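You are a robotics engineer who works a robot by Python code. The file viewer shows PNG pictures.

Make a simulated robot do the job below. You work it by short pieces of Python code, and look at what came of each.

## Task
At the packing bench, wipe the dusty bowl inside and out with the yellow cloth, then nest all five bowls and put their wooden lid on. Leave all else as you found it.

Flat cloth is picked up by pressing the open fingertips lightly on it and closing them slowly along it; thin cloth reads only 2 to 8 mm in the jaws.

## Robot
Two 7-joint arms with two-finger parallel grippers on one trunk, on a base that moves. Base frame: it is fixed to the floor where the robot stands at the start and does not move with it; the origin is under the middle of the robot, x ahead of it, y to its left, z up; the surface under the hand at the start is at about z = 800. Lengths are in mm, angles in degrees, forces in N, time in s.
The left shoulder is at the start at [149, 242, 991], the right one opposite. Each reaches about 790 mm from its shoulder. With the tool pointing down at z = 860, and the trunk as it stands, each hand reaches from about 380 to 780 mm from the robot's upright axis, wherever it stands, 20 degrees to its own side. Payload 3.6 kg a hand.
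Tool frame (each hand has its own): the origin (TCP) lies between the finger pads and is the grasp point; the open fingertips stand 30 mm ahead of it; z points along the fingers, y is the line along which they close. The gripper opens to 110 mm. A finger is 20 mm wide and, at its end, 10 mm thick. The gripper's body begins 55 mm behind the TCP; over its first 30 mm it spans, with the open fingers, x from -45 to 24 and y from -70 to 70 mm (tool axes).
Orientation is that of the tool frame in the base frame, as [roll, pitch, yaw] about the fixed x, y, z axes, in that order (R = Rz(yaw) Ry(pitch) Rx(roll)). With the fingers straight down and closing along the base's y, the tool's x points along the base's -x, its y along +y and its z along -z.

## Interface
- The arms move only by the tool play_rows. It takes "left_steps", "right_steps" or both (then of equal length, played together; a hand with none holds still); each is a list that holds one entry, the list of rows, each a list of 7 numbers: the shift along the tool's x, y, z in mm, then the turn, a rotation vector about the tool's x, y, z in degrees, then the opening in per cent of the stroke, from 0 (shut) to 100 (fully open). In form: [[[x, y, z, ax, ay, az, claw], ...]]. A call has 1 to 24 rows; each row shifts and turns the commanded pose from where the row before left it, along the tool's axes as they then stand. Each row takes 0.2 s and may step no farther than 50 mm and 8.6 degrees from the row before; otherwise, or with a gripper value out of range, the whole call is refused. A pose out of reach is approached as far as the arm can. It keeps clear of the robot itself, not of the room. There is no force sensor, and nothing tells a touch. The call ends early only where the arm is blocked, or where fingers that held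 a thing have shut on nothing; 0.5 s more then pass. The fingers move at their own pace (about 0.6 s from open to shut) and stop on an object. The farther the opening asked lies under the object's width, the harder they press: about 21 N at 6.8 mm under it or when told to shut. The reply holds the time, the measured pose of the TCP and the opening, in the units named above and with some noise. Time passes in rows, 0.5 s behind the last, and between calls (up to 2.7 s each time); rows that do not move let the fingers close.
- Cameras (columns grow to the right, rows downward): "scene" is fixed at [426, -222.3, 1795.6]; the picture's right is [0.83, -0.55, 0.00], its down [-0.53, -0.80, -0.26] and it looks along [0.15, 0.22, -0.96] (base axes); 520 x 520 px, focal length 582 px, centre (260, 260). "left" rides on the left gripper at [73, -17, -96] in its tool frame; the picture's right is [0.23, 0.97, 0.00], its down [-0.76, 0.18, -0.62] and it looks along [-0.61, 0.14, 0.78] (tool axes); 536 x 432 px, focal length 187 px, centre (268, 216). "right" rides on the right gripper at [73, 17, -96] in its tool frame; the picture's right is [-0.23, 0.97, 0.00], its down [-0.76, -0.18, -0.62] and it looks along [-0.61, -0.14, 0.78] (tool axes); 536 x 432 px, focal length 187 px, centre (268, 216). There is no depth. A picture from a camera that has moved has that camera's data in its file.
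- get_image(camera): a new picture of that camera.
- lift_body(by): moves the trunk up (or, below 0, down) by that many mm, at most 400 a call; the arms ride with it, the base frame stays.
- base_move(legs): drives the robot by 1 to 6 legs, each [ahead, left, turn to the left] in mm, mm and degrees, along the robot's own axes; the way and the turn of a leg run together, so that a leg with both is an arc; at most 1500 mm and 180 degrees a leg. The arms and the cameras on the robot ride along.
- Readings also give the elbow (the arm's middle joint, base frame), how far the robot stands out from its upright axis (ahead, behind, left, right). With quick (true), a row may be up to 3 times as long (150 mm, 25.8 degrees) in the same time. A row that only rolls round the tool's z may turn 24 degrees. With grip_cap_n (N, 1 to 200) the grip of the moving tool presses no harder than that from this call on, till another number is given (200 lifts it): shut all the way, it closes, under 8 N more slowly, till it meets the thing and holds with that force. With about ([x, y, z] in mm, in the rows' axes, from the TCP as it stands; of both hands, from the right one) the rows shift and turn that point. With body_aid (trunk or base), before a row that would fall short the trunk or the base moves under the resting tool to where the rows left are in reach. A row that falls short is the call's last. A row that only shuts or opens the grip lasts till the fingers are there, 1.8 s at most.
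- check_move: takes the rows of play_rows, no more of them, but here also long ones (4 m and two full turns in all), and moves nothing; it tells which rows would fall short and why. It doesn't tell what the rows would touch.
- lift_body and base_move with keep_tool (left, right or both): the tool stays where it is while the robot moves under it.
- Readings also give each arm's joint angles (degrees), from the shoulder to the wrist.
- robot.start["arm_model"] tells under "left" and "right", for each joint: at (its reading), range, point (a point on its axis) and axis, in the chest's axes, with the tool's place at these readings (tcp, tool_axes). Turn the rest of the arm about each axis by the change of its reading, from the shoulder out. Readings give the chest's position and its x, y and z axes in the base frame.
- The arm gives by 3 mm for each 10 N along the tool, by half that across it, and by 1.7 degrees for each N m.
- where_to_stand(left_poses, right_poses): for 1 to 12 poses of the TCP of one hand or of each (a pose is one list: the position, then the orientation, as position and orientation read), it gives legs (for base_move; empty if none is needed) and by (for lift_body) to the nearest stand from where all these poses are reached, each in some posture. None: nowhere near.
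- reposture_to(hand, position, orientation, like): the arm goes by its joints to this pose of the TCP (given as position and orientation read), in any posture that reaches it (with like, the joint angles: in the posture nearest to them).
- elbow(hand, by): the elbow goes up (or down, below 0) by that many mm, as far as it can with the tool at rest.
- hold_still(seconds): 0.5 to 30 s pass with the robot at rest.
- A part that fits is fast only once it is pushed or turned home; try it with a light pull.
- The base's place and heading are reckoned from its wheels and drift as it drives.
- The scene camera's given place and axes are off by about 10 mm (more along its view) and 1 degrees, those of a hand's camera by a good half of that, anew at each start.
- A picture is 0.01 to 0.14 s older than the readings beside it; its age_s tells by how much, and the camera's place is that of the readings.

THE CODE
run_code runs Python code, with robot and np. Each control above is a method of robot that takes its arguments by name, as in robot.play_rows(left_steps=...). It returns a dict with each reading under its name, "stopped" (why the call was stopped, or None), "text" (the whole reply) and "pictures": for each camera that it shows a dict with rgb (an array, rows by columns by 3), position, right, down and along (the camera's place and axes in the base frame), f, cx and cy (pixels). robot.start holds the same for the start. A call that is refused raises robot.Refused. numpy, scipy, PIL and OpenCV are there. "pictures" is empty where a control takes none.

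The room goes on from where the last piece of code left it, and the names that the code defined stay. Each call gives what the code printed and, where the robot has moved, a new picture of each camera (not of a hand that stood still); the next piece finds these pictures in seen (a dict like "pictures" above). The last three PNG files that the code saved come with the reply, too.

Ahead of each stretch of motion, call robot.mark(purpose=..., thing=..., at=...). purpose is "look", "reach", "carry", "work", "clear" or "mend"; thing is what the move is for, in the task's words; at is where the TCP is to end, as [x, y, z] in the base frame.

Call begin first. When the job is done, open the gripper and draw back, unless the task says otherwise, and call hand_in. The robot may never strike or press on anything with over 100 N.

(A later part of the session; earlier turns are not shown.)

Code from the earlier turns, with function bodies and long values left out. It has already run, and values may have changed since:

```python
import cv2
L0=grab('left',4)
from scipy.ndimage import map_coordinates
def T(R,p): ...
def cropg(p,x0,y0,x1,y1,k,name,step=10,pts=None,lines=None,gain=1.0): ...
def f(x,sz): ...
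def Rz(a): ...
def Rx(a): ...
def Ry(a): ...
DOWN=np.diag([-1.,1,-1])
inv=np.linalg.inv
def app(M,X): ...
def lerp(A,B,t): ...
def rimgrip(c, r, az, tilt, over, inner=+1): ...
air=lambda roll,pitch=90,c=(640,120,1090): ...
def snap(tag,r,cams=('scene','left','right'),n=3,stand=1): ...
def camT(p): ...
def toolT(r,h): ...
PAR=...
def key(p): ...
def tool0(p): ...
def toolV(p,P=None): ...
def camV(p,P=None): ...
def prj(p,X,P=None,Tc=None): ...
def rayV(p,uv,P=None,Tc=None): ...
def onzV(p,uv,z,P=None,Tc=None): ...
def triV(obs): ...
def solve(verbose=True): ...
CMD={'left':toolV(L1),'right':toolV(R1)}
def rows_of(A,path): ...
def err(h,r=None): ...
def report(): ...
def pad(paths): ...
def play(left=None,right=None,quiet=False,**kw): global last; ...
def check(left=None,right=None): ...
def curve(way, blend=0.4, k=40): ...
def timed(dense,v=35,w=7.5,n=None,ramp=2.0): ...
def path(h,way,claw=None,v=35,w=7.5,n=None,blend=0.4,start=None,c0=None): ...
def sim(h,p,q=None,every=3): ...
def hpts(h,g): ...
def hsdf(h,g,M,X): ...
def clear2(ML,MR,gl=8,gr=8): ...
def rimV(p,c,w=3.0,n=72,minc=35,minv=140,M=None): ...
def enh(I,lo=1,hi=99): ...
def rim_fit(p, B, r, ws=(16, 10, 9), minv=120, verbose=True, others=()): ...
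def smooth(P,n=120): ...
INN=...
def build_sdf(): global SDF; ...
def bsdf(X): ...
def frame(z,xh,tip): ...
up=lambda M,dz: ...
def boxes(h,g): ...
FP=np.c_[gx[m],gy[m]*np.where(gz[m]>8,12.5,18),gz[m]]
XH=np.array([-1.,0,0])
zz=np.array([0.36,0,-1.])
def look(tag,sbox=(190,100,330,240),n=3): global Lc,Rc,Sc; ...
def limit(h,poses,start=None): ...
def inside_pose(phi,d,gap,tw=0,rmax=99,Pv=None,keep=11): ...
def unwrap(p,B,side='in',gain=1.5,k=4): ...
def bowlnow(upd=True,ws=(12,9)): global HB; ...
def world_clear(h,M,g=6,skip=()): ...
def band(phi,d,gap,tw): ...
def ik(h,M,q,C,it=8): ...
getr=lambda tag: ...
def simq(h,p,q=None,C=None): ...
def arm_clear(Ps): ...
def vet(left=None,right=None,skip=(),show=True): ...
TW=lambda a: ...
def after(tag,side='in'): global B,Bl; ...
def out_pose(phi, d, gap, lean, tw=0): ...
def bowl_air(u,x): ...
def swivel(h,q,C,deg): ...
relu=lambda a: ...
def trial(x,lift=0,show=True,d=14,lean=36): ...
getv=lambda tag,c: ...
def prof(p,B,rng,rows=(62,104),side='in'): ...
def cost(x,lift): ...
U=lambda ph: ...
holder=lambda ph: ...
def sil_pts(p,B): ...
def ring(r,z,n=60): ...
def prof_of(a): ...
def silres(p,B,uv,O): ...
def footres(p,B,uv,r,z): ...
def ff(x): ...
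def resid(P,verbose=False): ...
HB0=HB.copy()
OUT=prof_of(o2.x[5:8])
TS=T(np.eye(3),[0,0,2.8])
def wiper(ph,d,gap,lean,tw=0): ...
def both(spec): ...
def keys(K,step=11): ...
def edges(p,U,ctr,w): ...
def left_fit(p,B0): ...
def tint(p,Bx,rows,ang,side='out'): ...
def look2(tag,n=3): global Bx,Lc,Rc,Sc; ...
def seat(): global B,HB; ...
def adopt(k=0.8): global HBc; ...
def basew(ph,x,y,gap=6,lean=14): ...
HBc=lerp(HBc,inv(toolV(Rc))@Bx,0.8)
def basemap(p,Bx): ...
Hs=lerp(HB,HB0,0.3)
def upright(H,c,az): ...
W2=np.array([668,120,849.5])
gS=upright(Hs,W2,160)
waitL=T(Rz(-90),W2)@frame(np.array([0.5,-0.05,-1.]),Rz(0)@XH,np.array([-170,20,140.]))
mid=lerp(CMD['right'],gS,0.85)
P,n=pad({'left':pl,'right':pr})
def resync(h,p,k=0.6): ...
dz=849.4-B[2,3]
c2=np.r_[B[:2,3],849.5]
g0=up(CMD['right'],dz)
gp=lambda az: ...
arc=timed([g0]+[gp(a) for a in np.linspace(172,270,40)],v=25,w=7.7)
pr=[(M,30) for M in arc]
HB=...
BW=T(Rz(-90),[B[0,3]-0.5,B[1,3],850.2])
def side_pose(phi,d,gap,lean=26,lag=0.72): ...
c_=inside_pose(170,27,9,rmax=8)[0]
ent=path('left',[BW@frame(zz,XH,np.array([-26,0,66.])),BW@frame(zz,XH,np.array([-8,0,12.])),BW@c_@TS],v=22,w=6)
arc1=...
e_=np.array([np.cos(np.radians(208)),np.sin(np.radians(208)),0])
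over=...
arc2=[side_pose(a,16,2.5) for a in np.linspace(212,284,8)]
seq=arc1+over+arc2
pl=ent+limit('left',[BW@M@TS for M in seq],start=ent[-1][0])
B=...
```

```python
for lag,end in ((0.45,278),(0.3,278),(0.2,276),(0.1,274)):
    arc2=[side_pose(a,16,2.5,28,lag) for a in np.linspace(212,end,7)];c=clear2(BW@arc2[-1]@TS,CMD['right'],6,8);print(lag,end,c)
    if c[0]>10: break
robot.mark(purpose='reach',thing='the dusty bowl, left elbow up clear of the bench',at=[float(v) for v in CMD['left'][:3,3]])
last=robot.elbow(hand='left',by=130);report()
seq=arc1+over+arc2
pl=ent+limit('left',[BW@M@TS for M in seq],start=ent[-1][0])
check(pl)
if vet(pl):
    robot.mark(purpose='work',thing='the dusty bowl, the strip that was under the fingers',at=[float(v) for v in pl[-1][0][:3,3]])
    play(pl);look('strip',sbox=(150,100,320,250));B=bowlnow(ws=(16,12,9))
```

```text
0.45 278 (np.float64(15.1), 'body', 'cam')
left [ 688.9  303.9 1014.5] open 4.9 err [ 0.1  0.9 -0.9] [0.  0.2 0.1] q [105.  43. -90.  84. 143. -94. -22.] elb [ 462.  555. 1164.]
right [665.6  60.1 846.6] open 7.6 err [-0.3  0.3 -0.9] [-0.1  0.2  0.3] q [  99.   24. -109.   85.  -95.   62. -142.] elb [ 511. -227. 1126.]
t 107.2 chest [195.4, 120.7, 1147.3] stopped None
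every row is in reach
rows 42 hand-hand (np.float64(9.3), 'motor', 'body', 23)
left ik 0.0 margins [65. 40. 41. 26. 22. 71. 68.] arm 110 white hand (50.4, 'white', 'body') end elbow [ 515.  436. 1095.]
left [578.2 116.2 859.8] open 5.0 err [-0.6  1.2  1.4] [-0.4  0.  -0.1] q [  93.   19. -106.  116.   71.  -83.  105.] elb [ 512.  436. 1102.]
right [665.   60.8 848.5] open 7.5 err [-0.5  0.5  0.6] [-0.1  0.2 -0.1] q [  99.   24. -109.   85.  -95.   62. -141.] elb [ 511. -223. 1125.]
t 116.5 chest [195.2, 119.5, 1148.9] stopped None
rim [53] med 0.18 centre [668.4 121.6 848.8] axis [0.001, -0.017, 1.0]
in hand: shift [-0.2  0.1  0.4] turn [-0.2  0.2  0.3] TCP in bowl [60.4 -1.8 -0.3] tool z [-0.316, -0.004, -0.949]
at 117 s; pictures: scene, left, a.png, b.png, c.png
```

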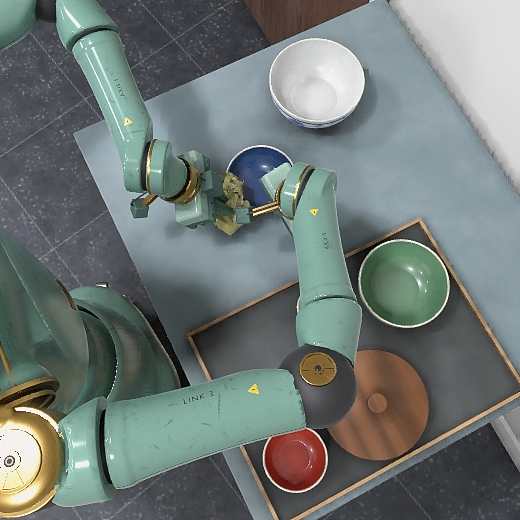

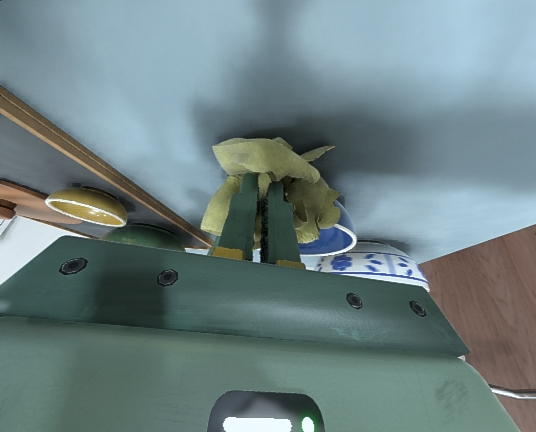

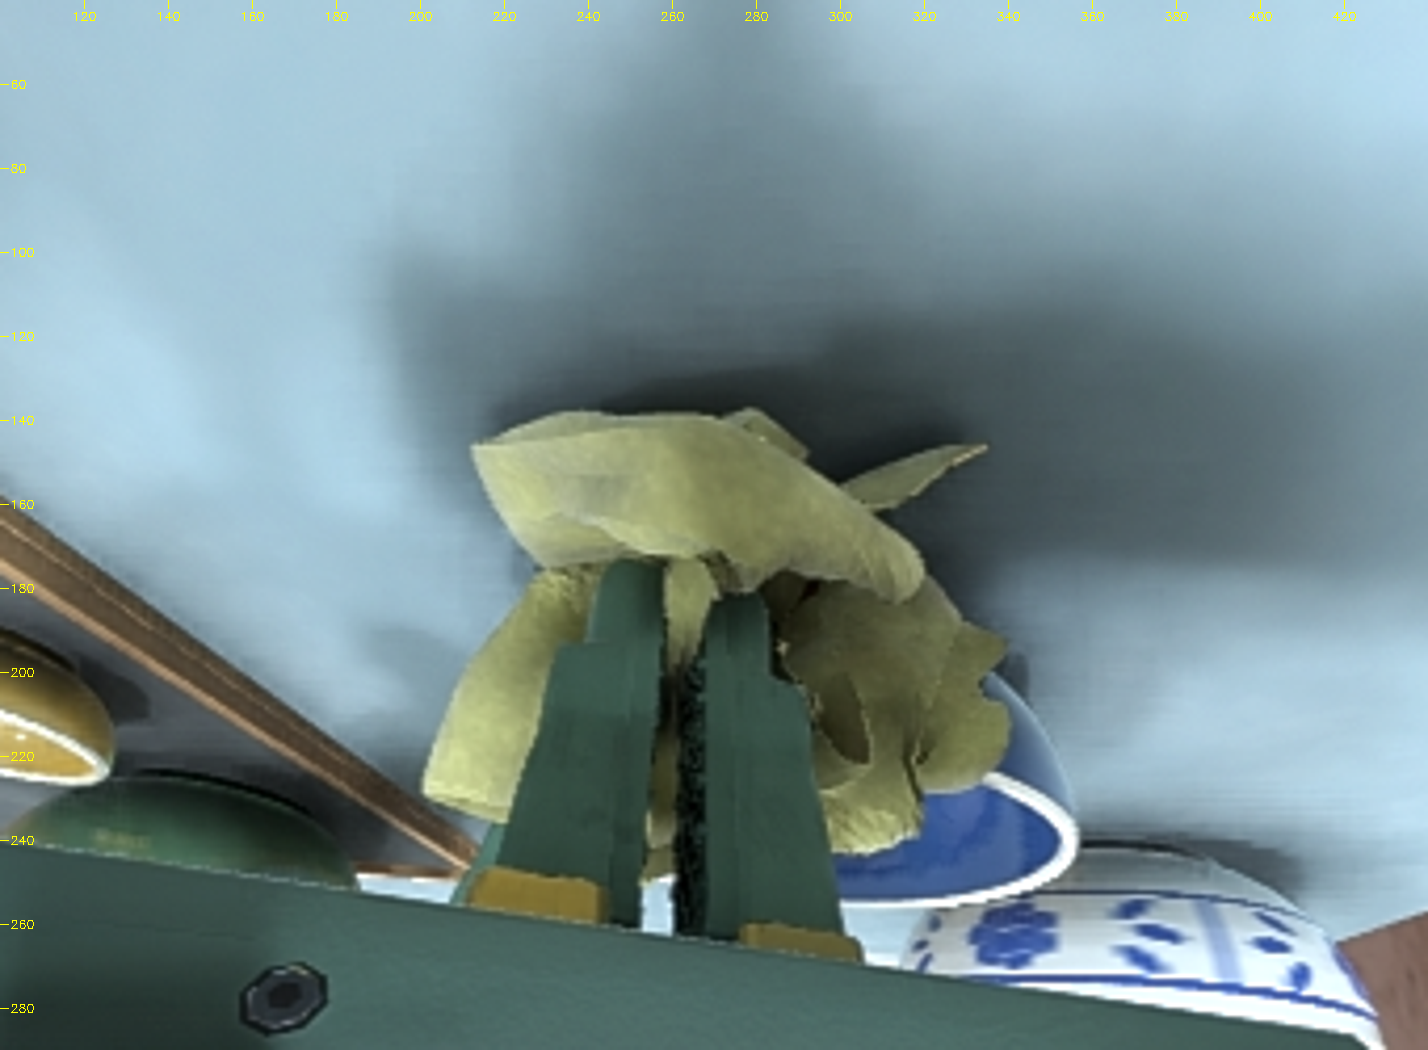

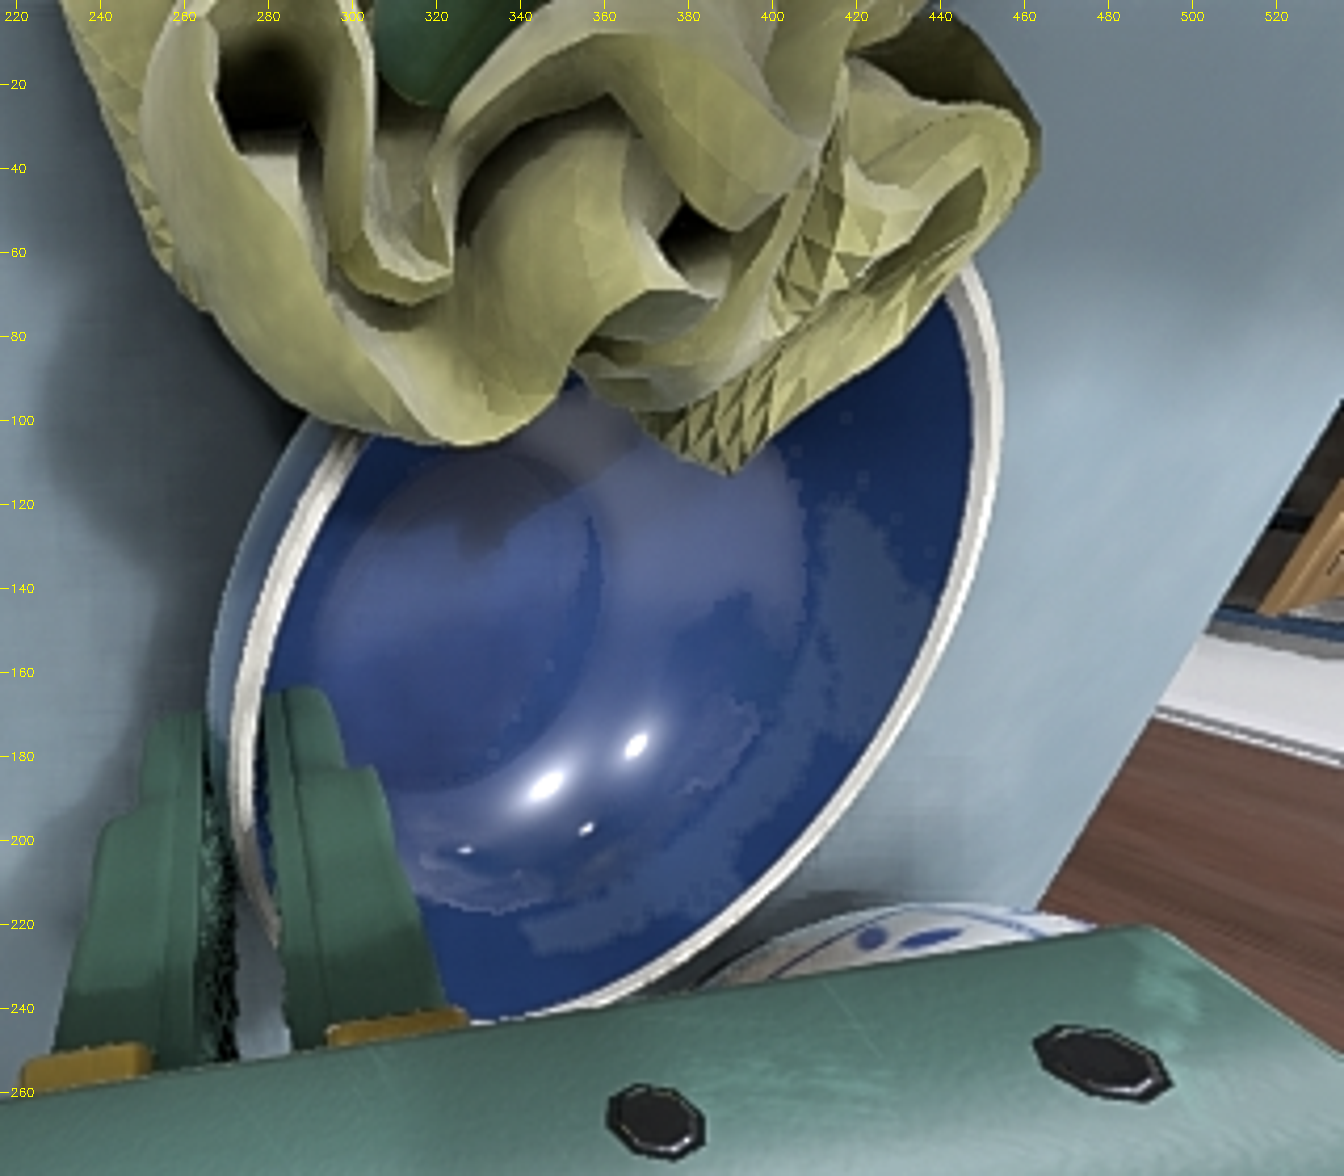

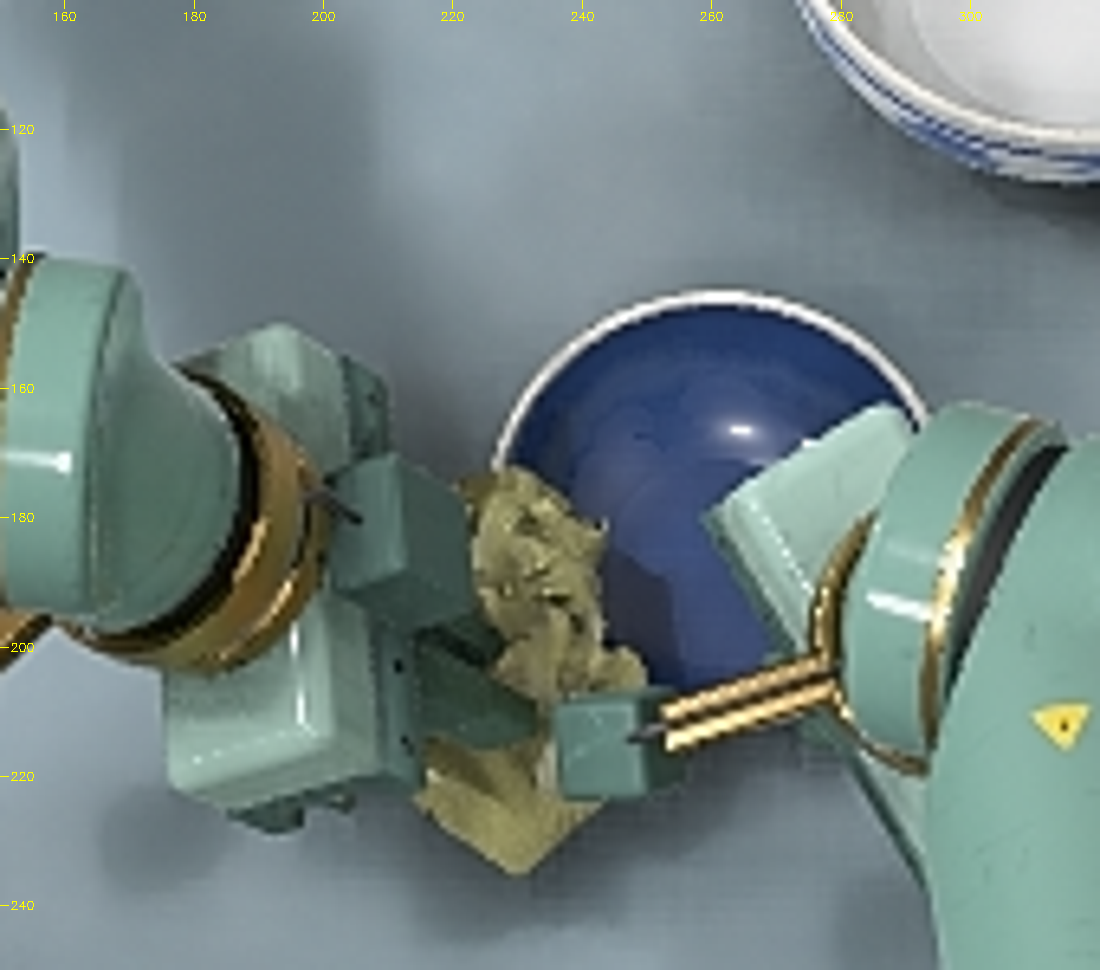

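```python
Bblue=B.copy();PAR['c_blue2']=np.r_[B[:2,3],849.5,60.5];cB2=PAR.pop('c_blue2')
resync('left',Lc,0.4);resync('right',Rc)
cg=PAR['c_green']
gG=rimgrip(cg[:3],cg[3]+1,-160,16.5,36)
preG=gG@T(np.eye(3),[0,0,-75])
A=CMD['left'];RL=Ry(-8)@Rz(4)@DOWN
lay=T(RL,[517,58,847])
midL=lerp(A,lay,0.4);midL[:3,3]=[512,122,885]
pl=path('left',[midL,T(RL,[514,66,880]),lay],v=17,w=6)
r0=CMD['right'];r1=r0@T(np.eye(3),[0,0,-85])
pr=[(r0,0)]*3+[(r0,30)]*2+path('right',[r1,preG],claw=33,v=34,w=7.8)
pl=path('left',[midL,T(RL,[514,66,880]),lay],v=17,w=6,n=len(pr)-2)
P,n=pad({'left':pl,'right':pr});print([round(bsdf(app(inv(Bblue)@b,hpts('right',33)[0])).min()) for b,_ in P['right']])
if vet(pl,pr):
    robot.mark(purpose='carry',thing='the yellow cloth, back to its place',at=[517,58,847])
    play(pl,pr);look('lay',sbox=(130,130,330,330));cropg(Rc,180,0,536,280,4,'b.png',20)
```

```text
[12, 12, 12, 12, 12, 12, 13, 36, 56, 73, 93, 115, 139, 165, 191, 207, 215, 219]
rows 18 hand-hand (np.float64(16.3), 'body', 'cam', 0)
left ik 0.0 margins [70. 23. 41. 22. 60. 69. 35.] arm 158 bench hand (82.7, 'bench', 'cam') end elbow [ 524.  336. 1110.]
right ik 0.0 margins [54. 47. 32. 39. 52. 92. 30.] arm 139 green hand (32.5, 'green', 'f-') end elbow [ 387. -382. 1179.]
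left [516.6  57.  847.6] open 5.0 err [-0.5 -0.8  0.8] [-0.1 -0.  -0.2] q [  96.    0. -106.  102.  101.  -92.  136.] elb [ 524.  338. 1112.]
right [ 666.2 -200.1  932.2] open 36.7 err [-1.8  0.3 -0.6] [ 0.3  0.3 -0.3] q [ 115.   61. -115.  104. -112.   73.  -86.] elb [ 387. -381. 1178.]
t 120.7 chest [194.8, 119.3, 1149.4] stopped None
at 121 s; pictures: scene, right, left, a.png, c.png, b.png
```

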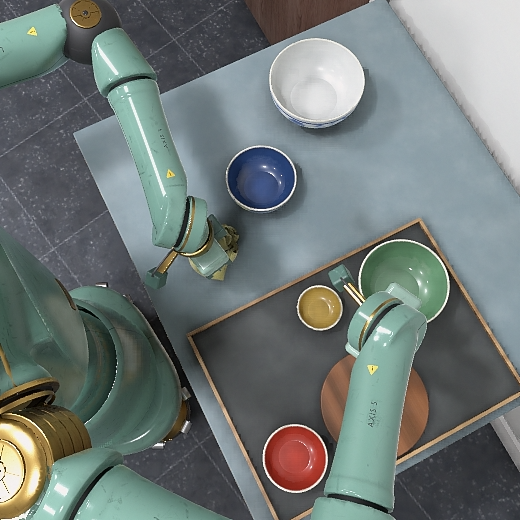

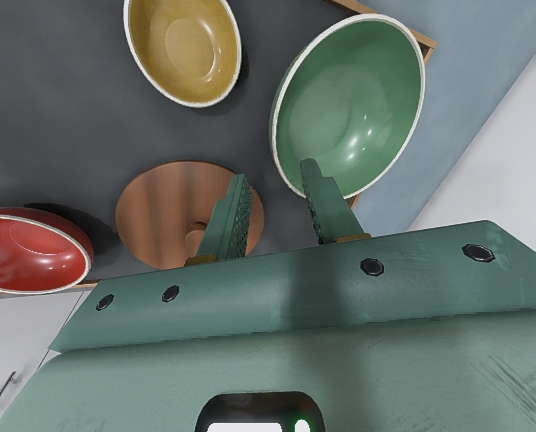

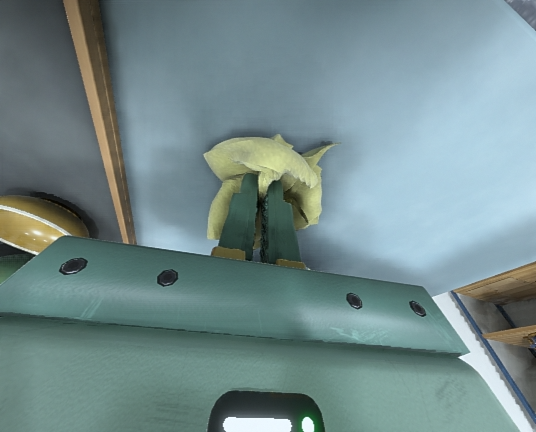

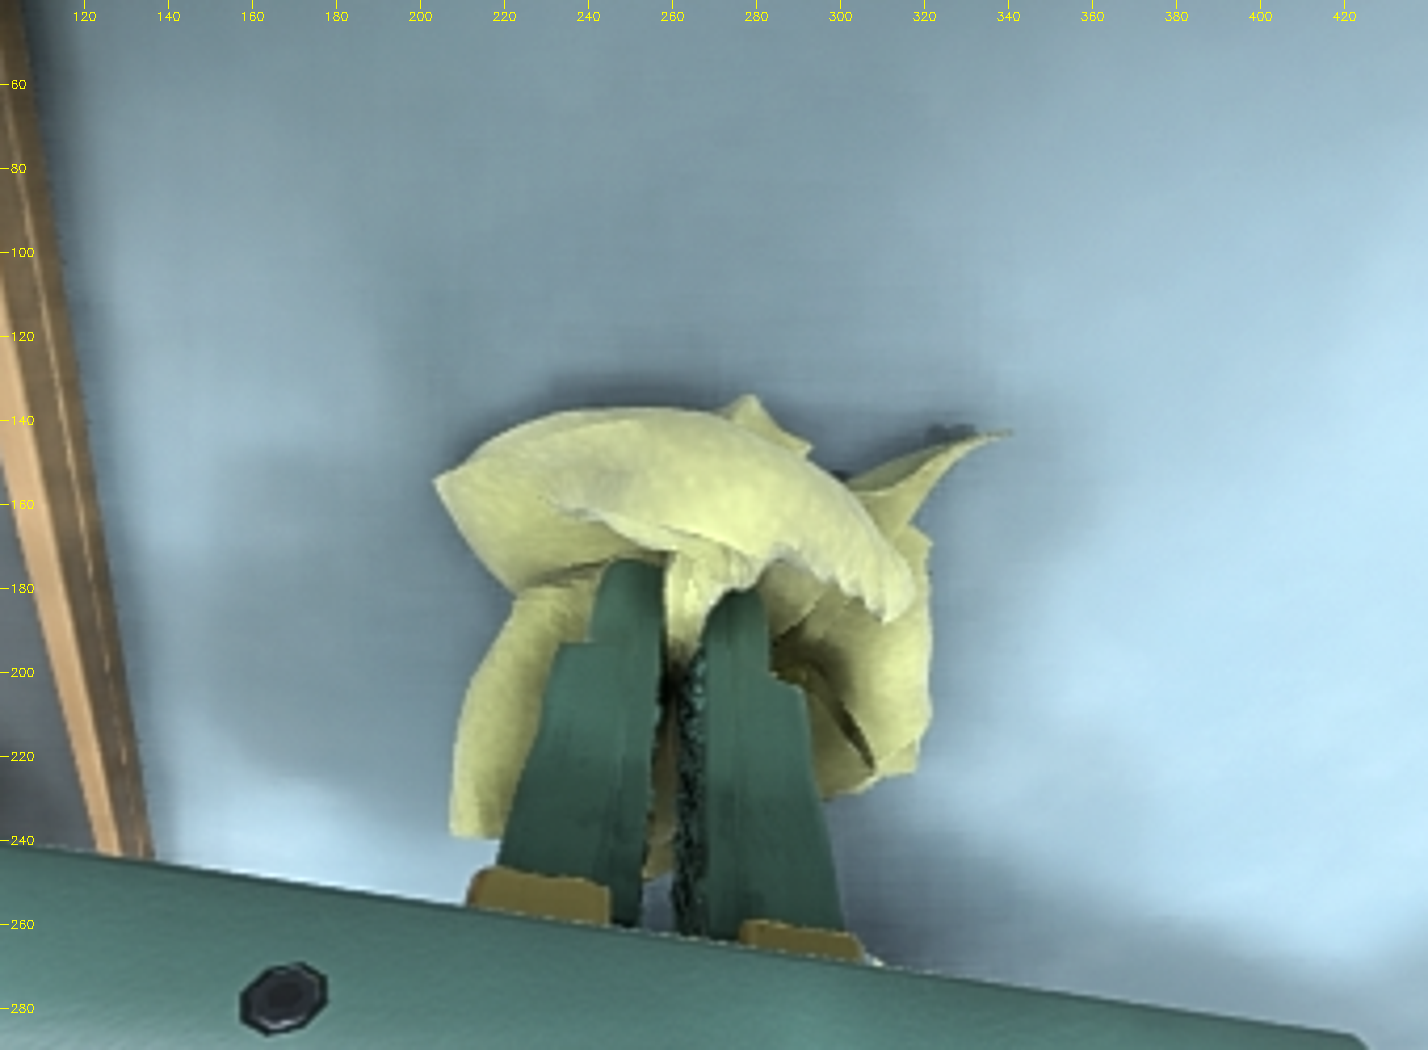

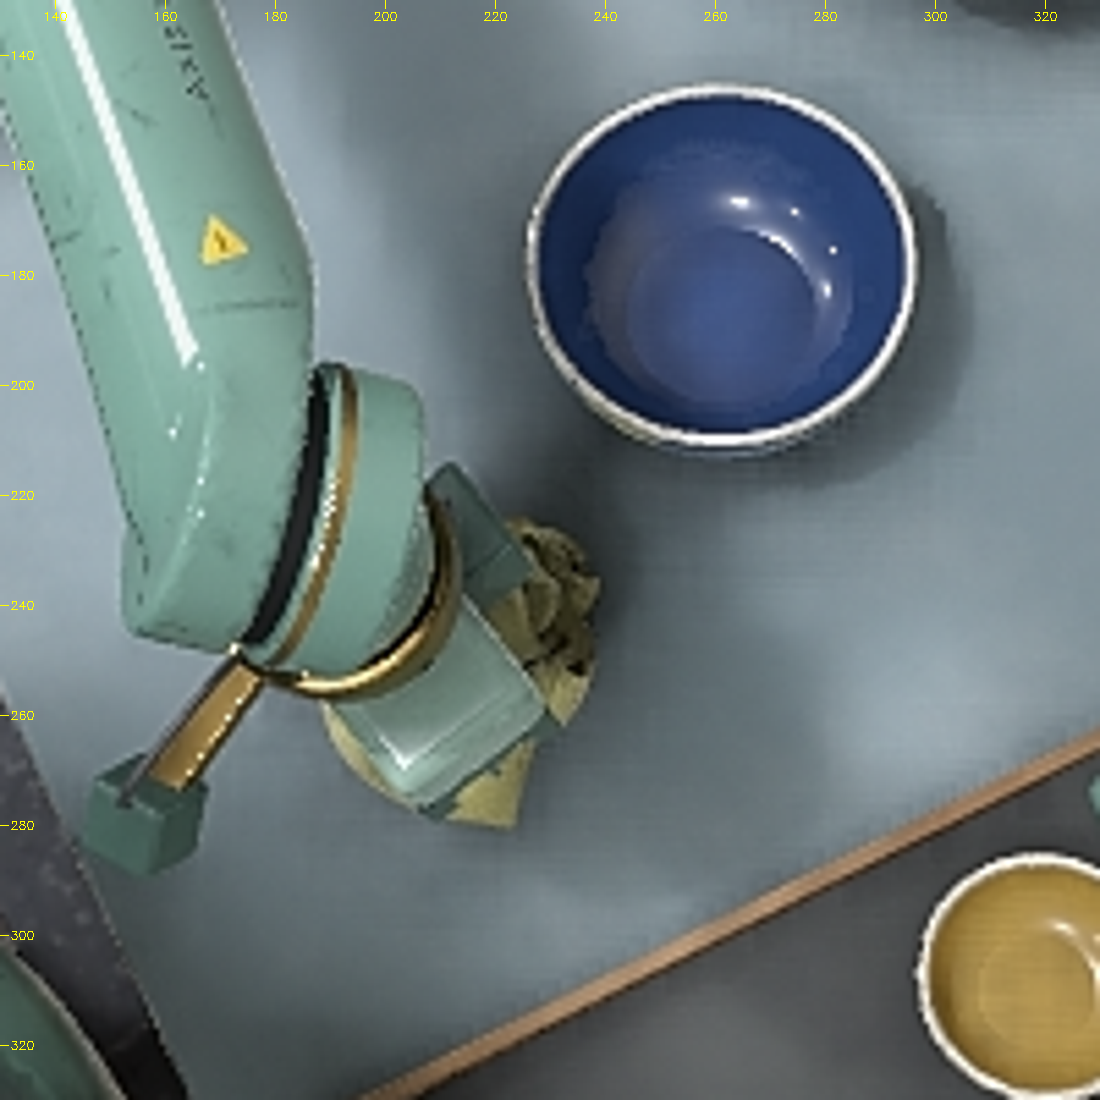

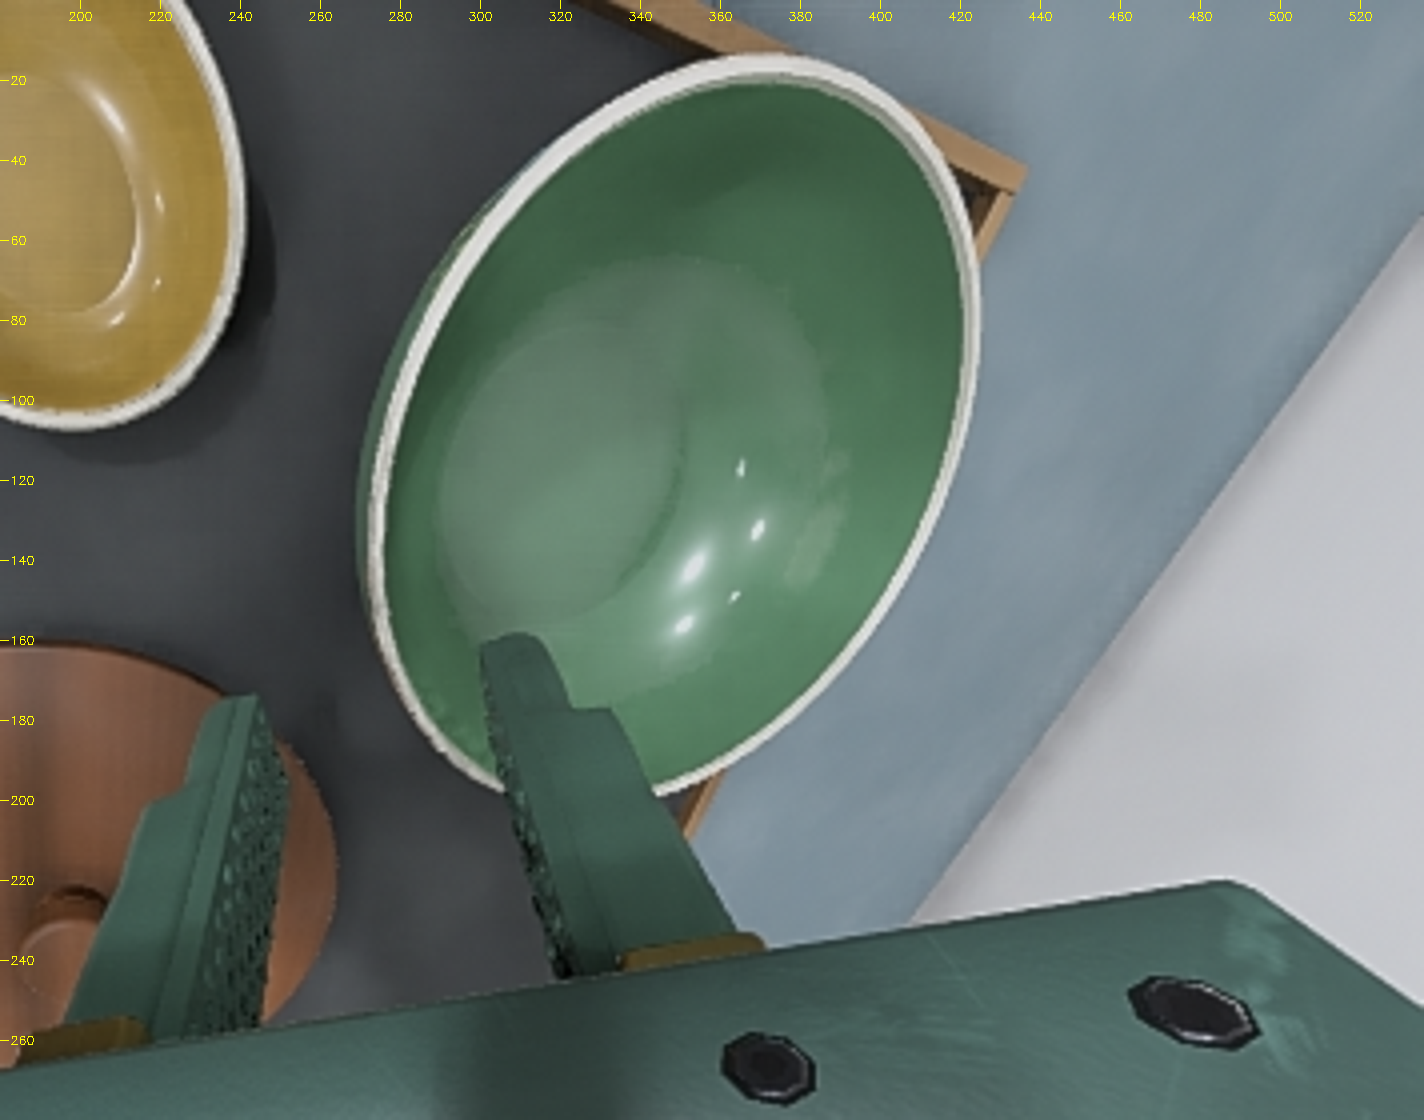

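```python
RLAY,SLAY=Rc,Sc
print('finger outline (y,z):')
for uv in [(168,156.7),(160,161),(151,172),(147,174),(134,174),(120,186),(72,222)]:
    o_,d_=rayV(L0,uv);Mi=inv(toolV(L0));o_=app(Mi,o_);d_=Mi[:3,:3]@d_;X=o_+d_*(9.5-o_[0])/d_[0];print(round(-X[1]-55,1),round(X[2],1),end=' | ')
print()
RAD=dict(white=84.4,green=72.5,blue=60.5,red=48.5,yellow=36.5);HGT=dict(white=70,green=59.7,blue=49.6,red=39.6,yellow=29.4)
def profs(k):
    R,H=RAD[k],HGT[k]
    O=np.c_[OUT[:,0]*(R+2)/62.5,1.5+(OUT[:,1]-1.5)*(H+1.5)/(1.5-OUT[-1,1])];O=np.vstack([O[O[:,0]>0.555*(R+2)],[0.55*(R+2),-H]])
    I=np.c_[INN[:,0]*(R-2)/58.5,1.5+(INN[:,1]-1.5)*(H-5.6+1.5)/45.5]
    return O,I
from scipy.ndimage import distance_transform_edt as edt
SD={}
for k in RAD:
    O,I=profs(k);poly=np.vstack([[(0,I[-1,1])],I[::-1],O,[(0,O[-1,1])]]);full=np.vstack([poly,(poly*[-1,1])[::-1]])
    img=np.zeros((1600,2000),np.uint8);cv2.fillPoly(img,[np.round((full+[100,160])*5*16).astype(np.int32)],1,shift=4);SD[k]=(edt(1-img)-edt(img))/5
def ksdf(k,X): return map_coordinates(SD[k],[(X[:,2]+160)*5,(np.hypot(X[:,0],X[:,1])+100)*5],order=1,mode='nearest')
def natural(k,ov):
    # tilt, mid radius at the rim and jaw gap for fingers that go ov mm past the rim (their true end is at z=27)
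    O,I=profs(k);re=np.sqrt(I[:,0]**2-90);i=np.argmin(abs(np.hypot(re-re[0],I[:,1])-ov));t=np.arctan2(re[0]-re[i],I[0,1]-I[i,1])
    n=np.array([np.cos(t),-np.sin(t)]);g=((O-[re[0],I[0,1]])@n).max()
    return np.degrees(t),re[0]-1.5*np.tan(t)+g/2/np.cos(t),g
def fpts(g,sgn):
    z=np.arange(27.5,-54,-1.);th=np.interp(z,[-55,1,4,27.5],[16,15.5,14,10])
    return np.vstack([np.c_[np.full_like(z,x),sgn*(g/2+th*w),z] for x in (-10,0,10) for w in (0,1)])
def shell(k):
    O,_=profs(k);a=np.linspace(0,2*np.pi,24,endpoint=False);O=np.vstack([O[::4],O[-1]])
    return np.stack([O[:,0,None]*np.cos(a),O[:,0,None]*np.sin(a),O[:,1,None]+0*a],-1).reshape(-1,3)
def lowest(k,ko,G,g,tilts=(0,4,8,12,16),mg=0.6,op=4):
    X0=np.vstack([shell(k),app(G,fpts(g+op,-1))]);res=[]
    for t in tilts:
        best=None
        for dx in np.arange(-16,2,0.5):
            lo,hi=-8,45
            for _ in range(8):
                z=(lo+hi)/2
                if ksdf(ko,app(T(Ry(-t),[dx,0,z]),X0)).min()>mg and ksdf(ko,app(T(Ry(-t),[dx,0,z+2]),X0)).min()>mg-0.5: hi=z
                else: lo=z
            if best is None or hi<best[2]: best=(t,float(dx),hi)
        res.append(best+(round(best[2]+4.6,1),))
    return res
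for k,ko,ovs in (('green','white',(24,29,33)),('blue','green',(18,24,29)),('red','blue',(14,18,22)),('yellow','red',(10,13,16))):
    for ov in ovs:
        t,r,g=natural(k,ov);G=rimgrip([0,0,0],r,0,t,ov+3)
        print(k,ov,'tilt %.1f r %.1f g %.1f'%(t,r,g),[(a,b,d) for a,b,c,d in lowest(k,ko,G,g)])
Bg=rim_fit(Rc,T(Rz(-160),cg[:3]),72.5,ws=(9,7))
```

```text
finger outline (y,z):
8.3 27.1 | 9.7 19.0 | 8.0 4.2 | 8.7 1.4 | 14.0 -1.1 | 13.4 -13.7 | 14.0 -40.3 | 
green 24 tilt 9.8 r 72.6 g 5.8 [(0, -8.0, 15.9), (4, -7.5, 12.7), (8, 0.5, 5.7), (12, -8.0, 7.8), (16, -8.5, 9.6)]
green 29 tilt 12.1 r 72.9 g 6.5 [(0, -8.5, 18.1), (4, -8.0, 15.6), (8, -7.5, 12.3), (12, -8.0, 7.8), (16, -8.5, 9.6)]
green 33 tilt 14.4 r 73.3 g 7.3 [(0, -9.0, 20.6), (4, -8.5, 18.1), (8, -8.0, 15.6), (12, 1.5, 7.8), (16, -8.5, 9.6)]
blue 18 tilt 9.1 r 60.4 g 5.6 [(0, -7.5, 13.0), (4, 1.5, 3.0), (8, -7.5, 5.1), (12, -8.0, 6.7), (16, -8.0, 8.2)]
blue 24 tilt 12.9 r 60.8 g 6.5 [(0, -8.5, 15.9), (4, -8.0, 13.8), (8, -7.5, 10.1), (12, -8.0, 6.7), (16, -8.0, 8.2)]
blue 29 tilt 16.1 r 61.2 g 7.5 [(0, -8.5, 19.2), (4, -8.5, 16.1), (8, -8.0, 13.8), (12, -8.0, 8.6), (16, -8.0, 8.2)]
red 14 tilt 9.4 r 48.2 g 5.7 [(0, -7.5, 10.9), (4, 1.5, 2.8), (8, -7.0, 4.5), (12, -7.5, 5.9), (16, -8.0, 7.0)]
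red 18 tilt 12.7 r 48.4 g 6.3 [(0, -8.0, 13.2), (4, -7.5, 11.1), (8, 1.5, 4.5), (12, -7.5, 5.9), (16, -8.0, 7.0)]
red 22 tilt 16.0 r 48.8 g 7.1 [(0, -8.5, 15.2), (4, -8.0, 13.4), (8, -7.5, 10.9), (12, 1.0, 5.9), (16, -8.0, 7.0)]
yellow 10 tilt 10.6 r 35.9 g 5.9 [(0, -7.5, 9.4), (4, 1.5, 2.2), (8, 1.5, 3.4), (12, -7.0, 4.5), (16, -7.5, 5.5)]
yellow 13 tilt 14.1 r 36.2 g 6.5 [(0, -8.0, 11.3), (4, -7.5, 9.4), (8, 1.5, 3.4), (12, -7.0, 4.5), (16, -7.5, 5.5)]
yellow 16 tilt 17.9 r 36.5 g 7.2 [(0, -8.0, 13.8), (4, -8.0, 11.7), (8, -7.5, 9.6), (12, 1.5, 4.5), (16, -7.5, 5.5)]
rim [80] med 0.09 centre [ 755.1 -169.8  865.6] axis [-0.001, -0.002, 1.0]
at 121 s; pictures: none, as the robot has not moved
```

```python
def fpts(g,sgn):
    z=np.arange(27.5,-54,-1.);th=np.interp(z,[-55,1,4,27.5],[15.5,15,13.5,10])
    return np.vstack([np.c_[np.full_like(z,x),sgn*(g/2+th*w),z] for x in (-10,10) for w in np.linspace(0,1,6)])
resync('right',Rc)
cgn=np.r_[(Bg[:2,3]+cg[:2])/2,866.5]
gG=rimgrip(cgn,73,-160,14.5,34)
l0=T(RL,[518,60,839])
pr=path('right',[gG],v=20,w=5)
pl=[(lerp(CMD['left'],l0,.6),0),(l0,0),(l0,16),(l0,32),(l0,48),(l0,60)]
if vet(pl,pr,skip=('green',)):
    robot.mark(purpose='reach',thing='the green bowl (the left hand lets go of the cloth)',at=[float(v) for v in gG[:3,3]])
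    play(pl,pr)
    restL=T(Rz(-15)@Rx(-10)@DOWN,[480,300,1010])
    pl=path('left',[l0@T(np.eye(3),[0,0,-110]),restL],claw=60,v=36)
    pr=[(gG,0)]
    vet(pl,None)
    robot.mark(purpose='clear',thing='the yellow cloth (the right hand shuts on the green bowl)',at=[480,300,1010])
    play(pl,pr);look('ggrip',sbox=(130,130,330,330))
    Bg=rim_fit(Rc,T(Rz(-160),cgn),72.5,ws=(20,14,10))
```

```text
rows 6 hand-hand (np.float64(140.1), 'ball', 'cam', 0)
left ik 0.0 margins [75. 23. 40. 43. 63. 72. 36.] arm 157 bench hand (87.6, 'bench', 'body') end elbow [ 523.  337. 1106.]
right ik 0.0 margins [56. 77. 32. 40. 51. 92. 86.] arm 128 green hand (39.4, 'yellow', 'F-') end elbow [ 418. -360. 1151.]
left [517.6  60.6 840.2] open 66.0 err [-0.3  0.7  1.1] [-0.1  0.2 -0.2] q [  95.    1. -106.  101.  100.  -92.  135.] elb [ 524.  339. 1105.]
right [ 688.3 -193.   861.7] open 36.7 err [ 0.6  0.6 -0.5] [-0.1  0.  -0.2] q [ 105.   54. -115.   95. -113.   65.  -85.] elb [ 419. -361. 1152.]
t 122.5 chest [194.7, 119.2, 1149.4] stopped None
rows 12 hand-hand (np.float64(144.9), 'body', 'cam', 0)
left ik 0.0 margins [61. 24. 41.  8. 28. 62. 33.] arm 168 bench hand (98.9, 'bench', 'body') end elbow [ 404.  608. 1173.]
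left [ 480.1  301.1 1010.7] open 66.1 err [-0.2  1.1  0.7] [-0.2 -0.   0.2] q [ 109.   58.  -87.  136.  136. -102.   95.] elb [ 403.  609. 1173.]
right [ 687.3 -192.7  862.1] open 7.4 err [-0.1  1.  -0.2] [-0.1  0.2 -0.2] q [ 105.   54. -115.   95. -113.   65.  -85.] elb [ 420. -358. 1151.]
t 125.2 chest [194.8, 119.4, 1149.4] stopped None
rim [43] med 0.14 centre [ 754.6 -167.1  866.6] axis [-0.009, 0.003, 1.0]
at 125 s; pictures: scene, right, left, a.png, b.png, c.png
```

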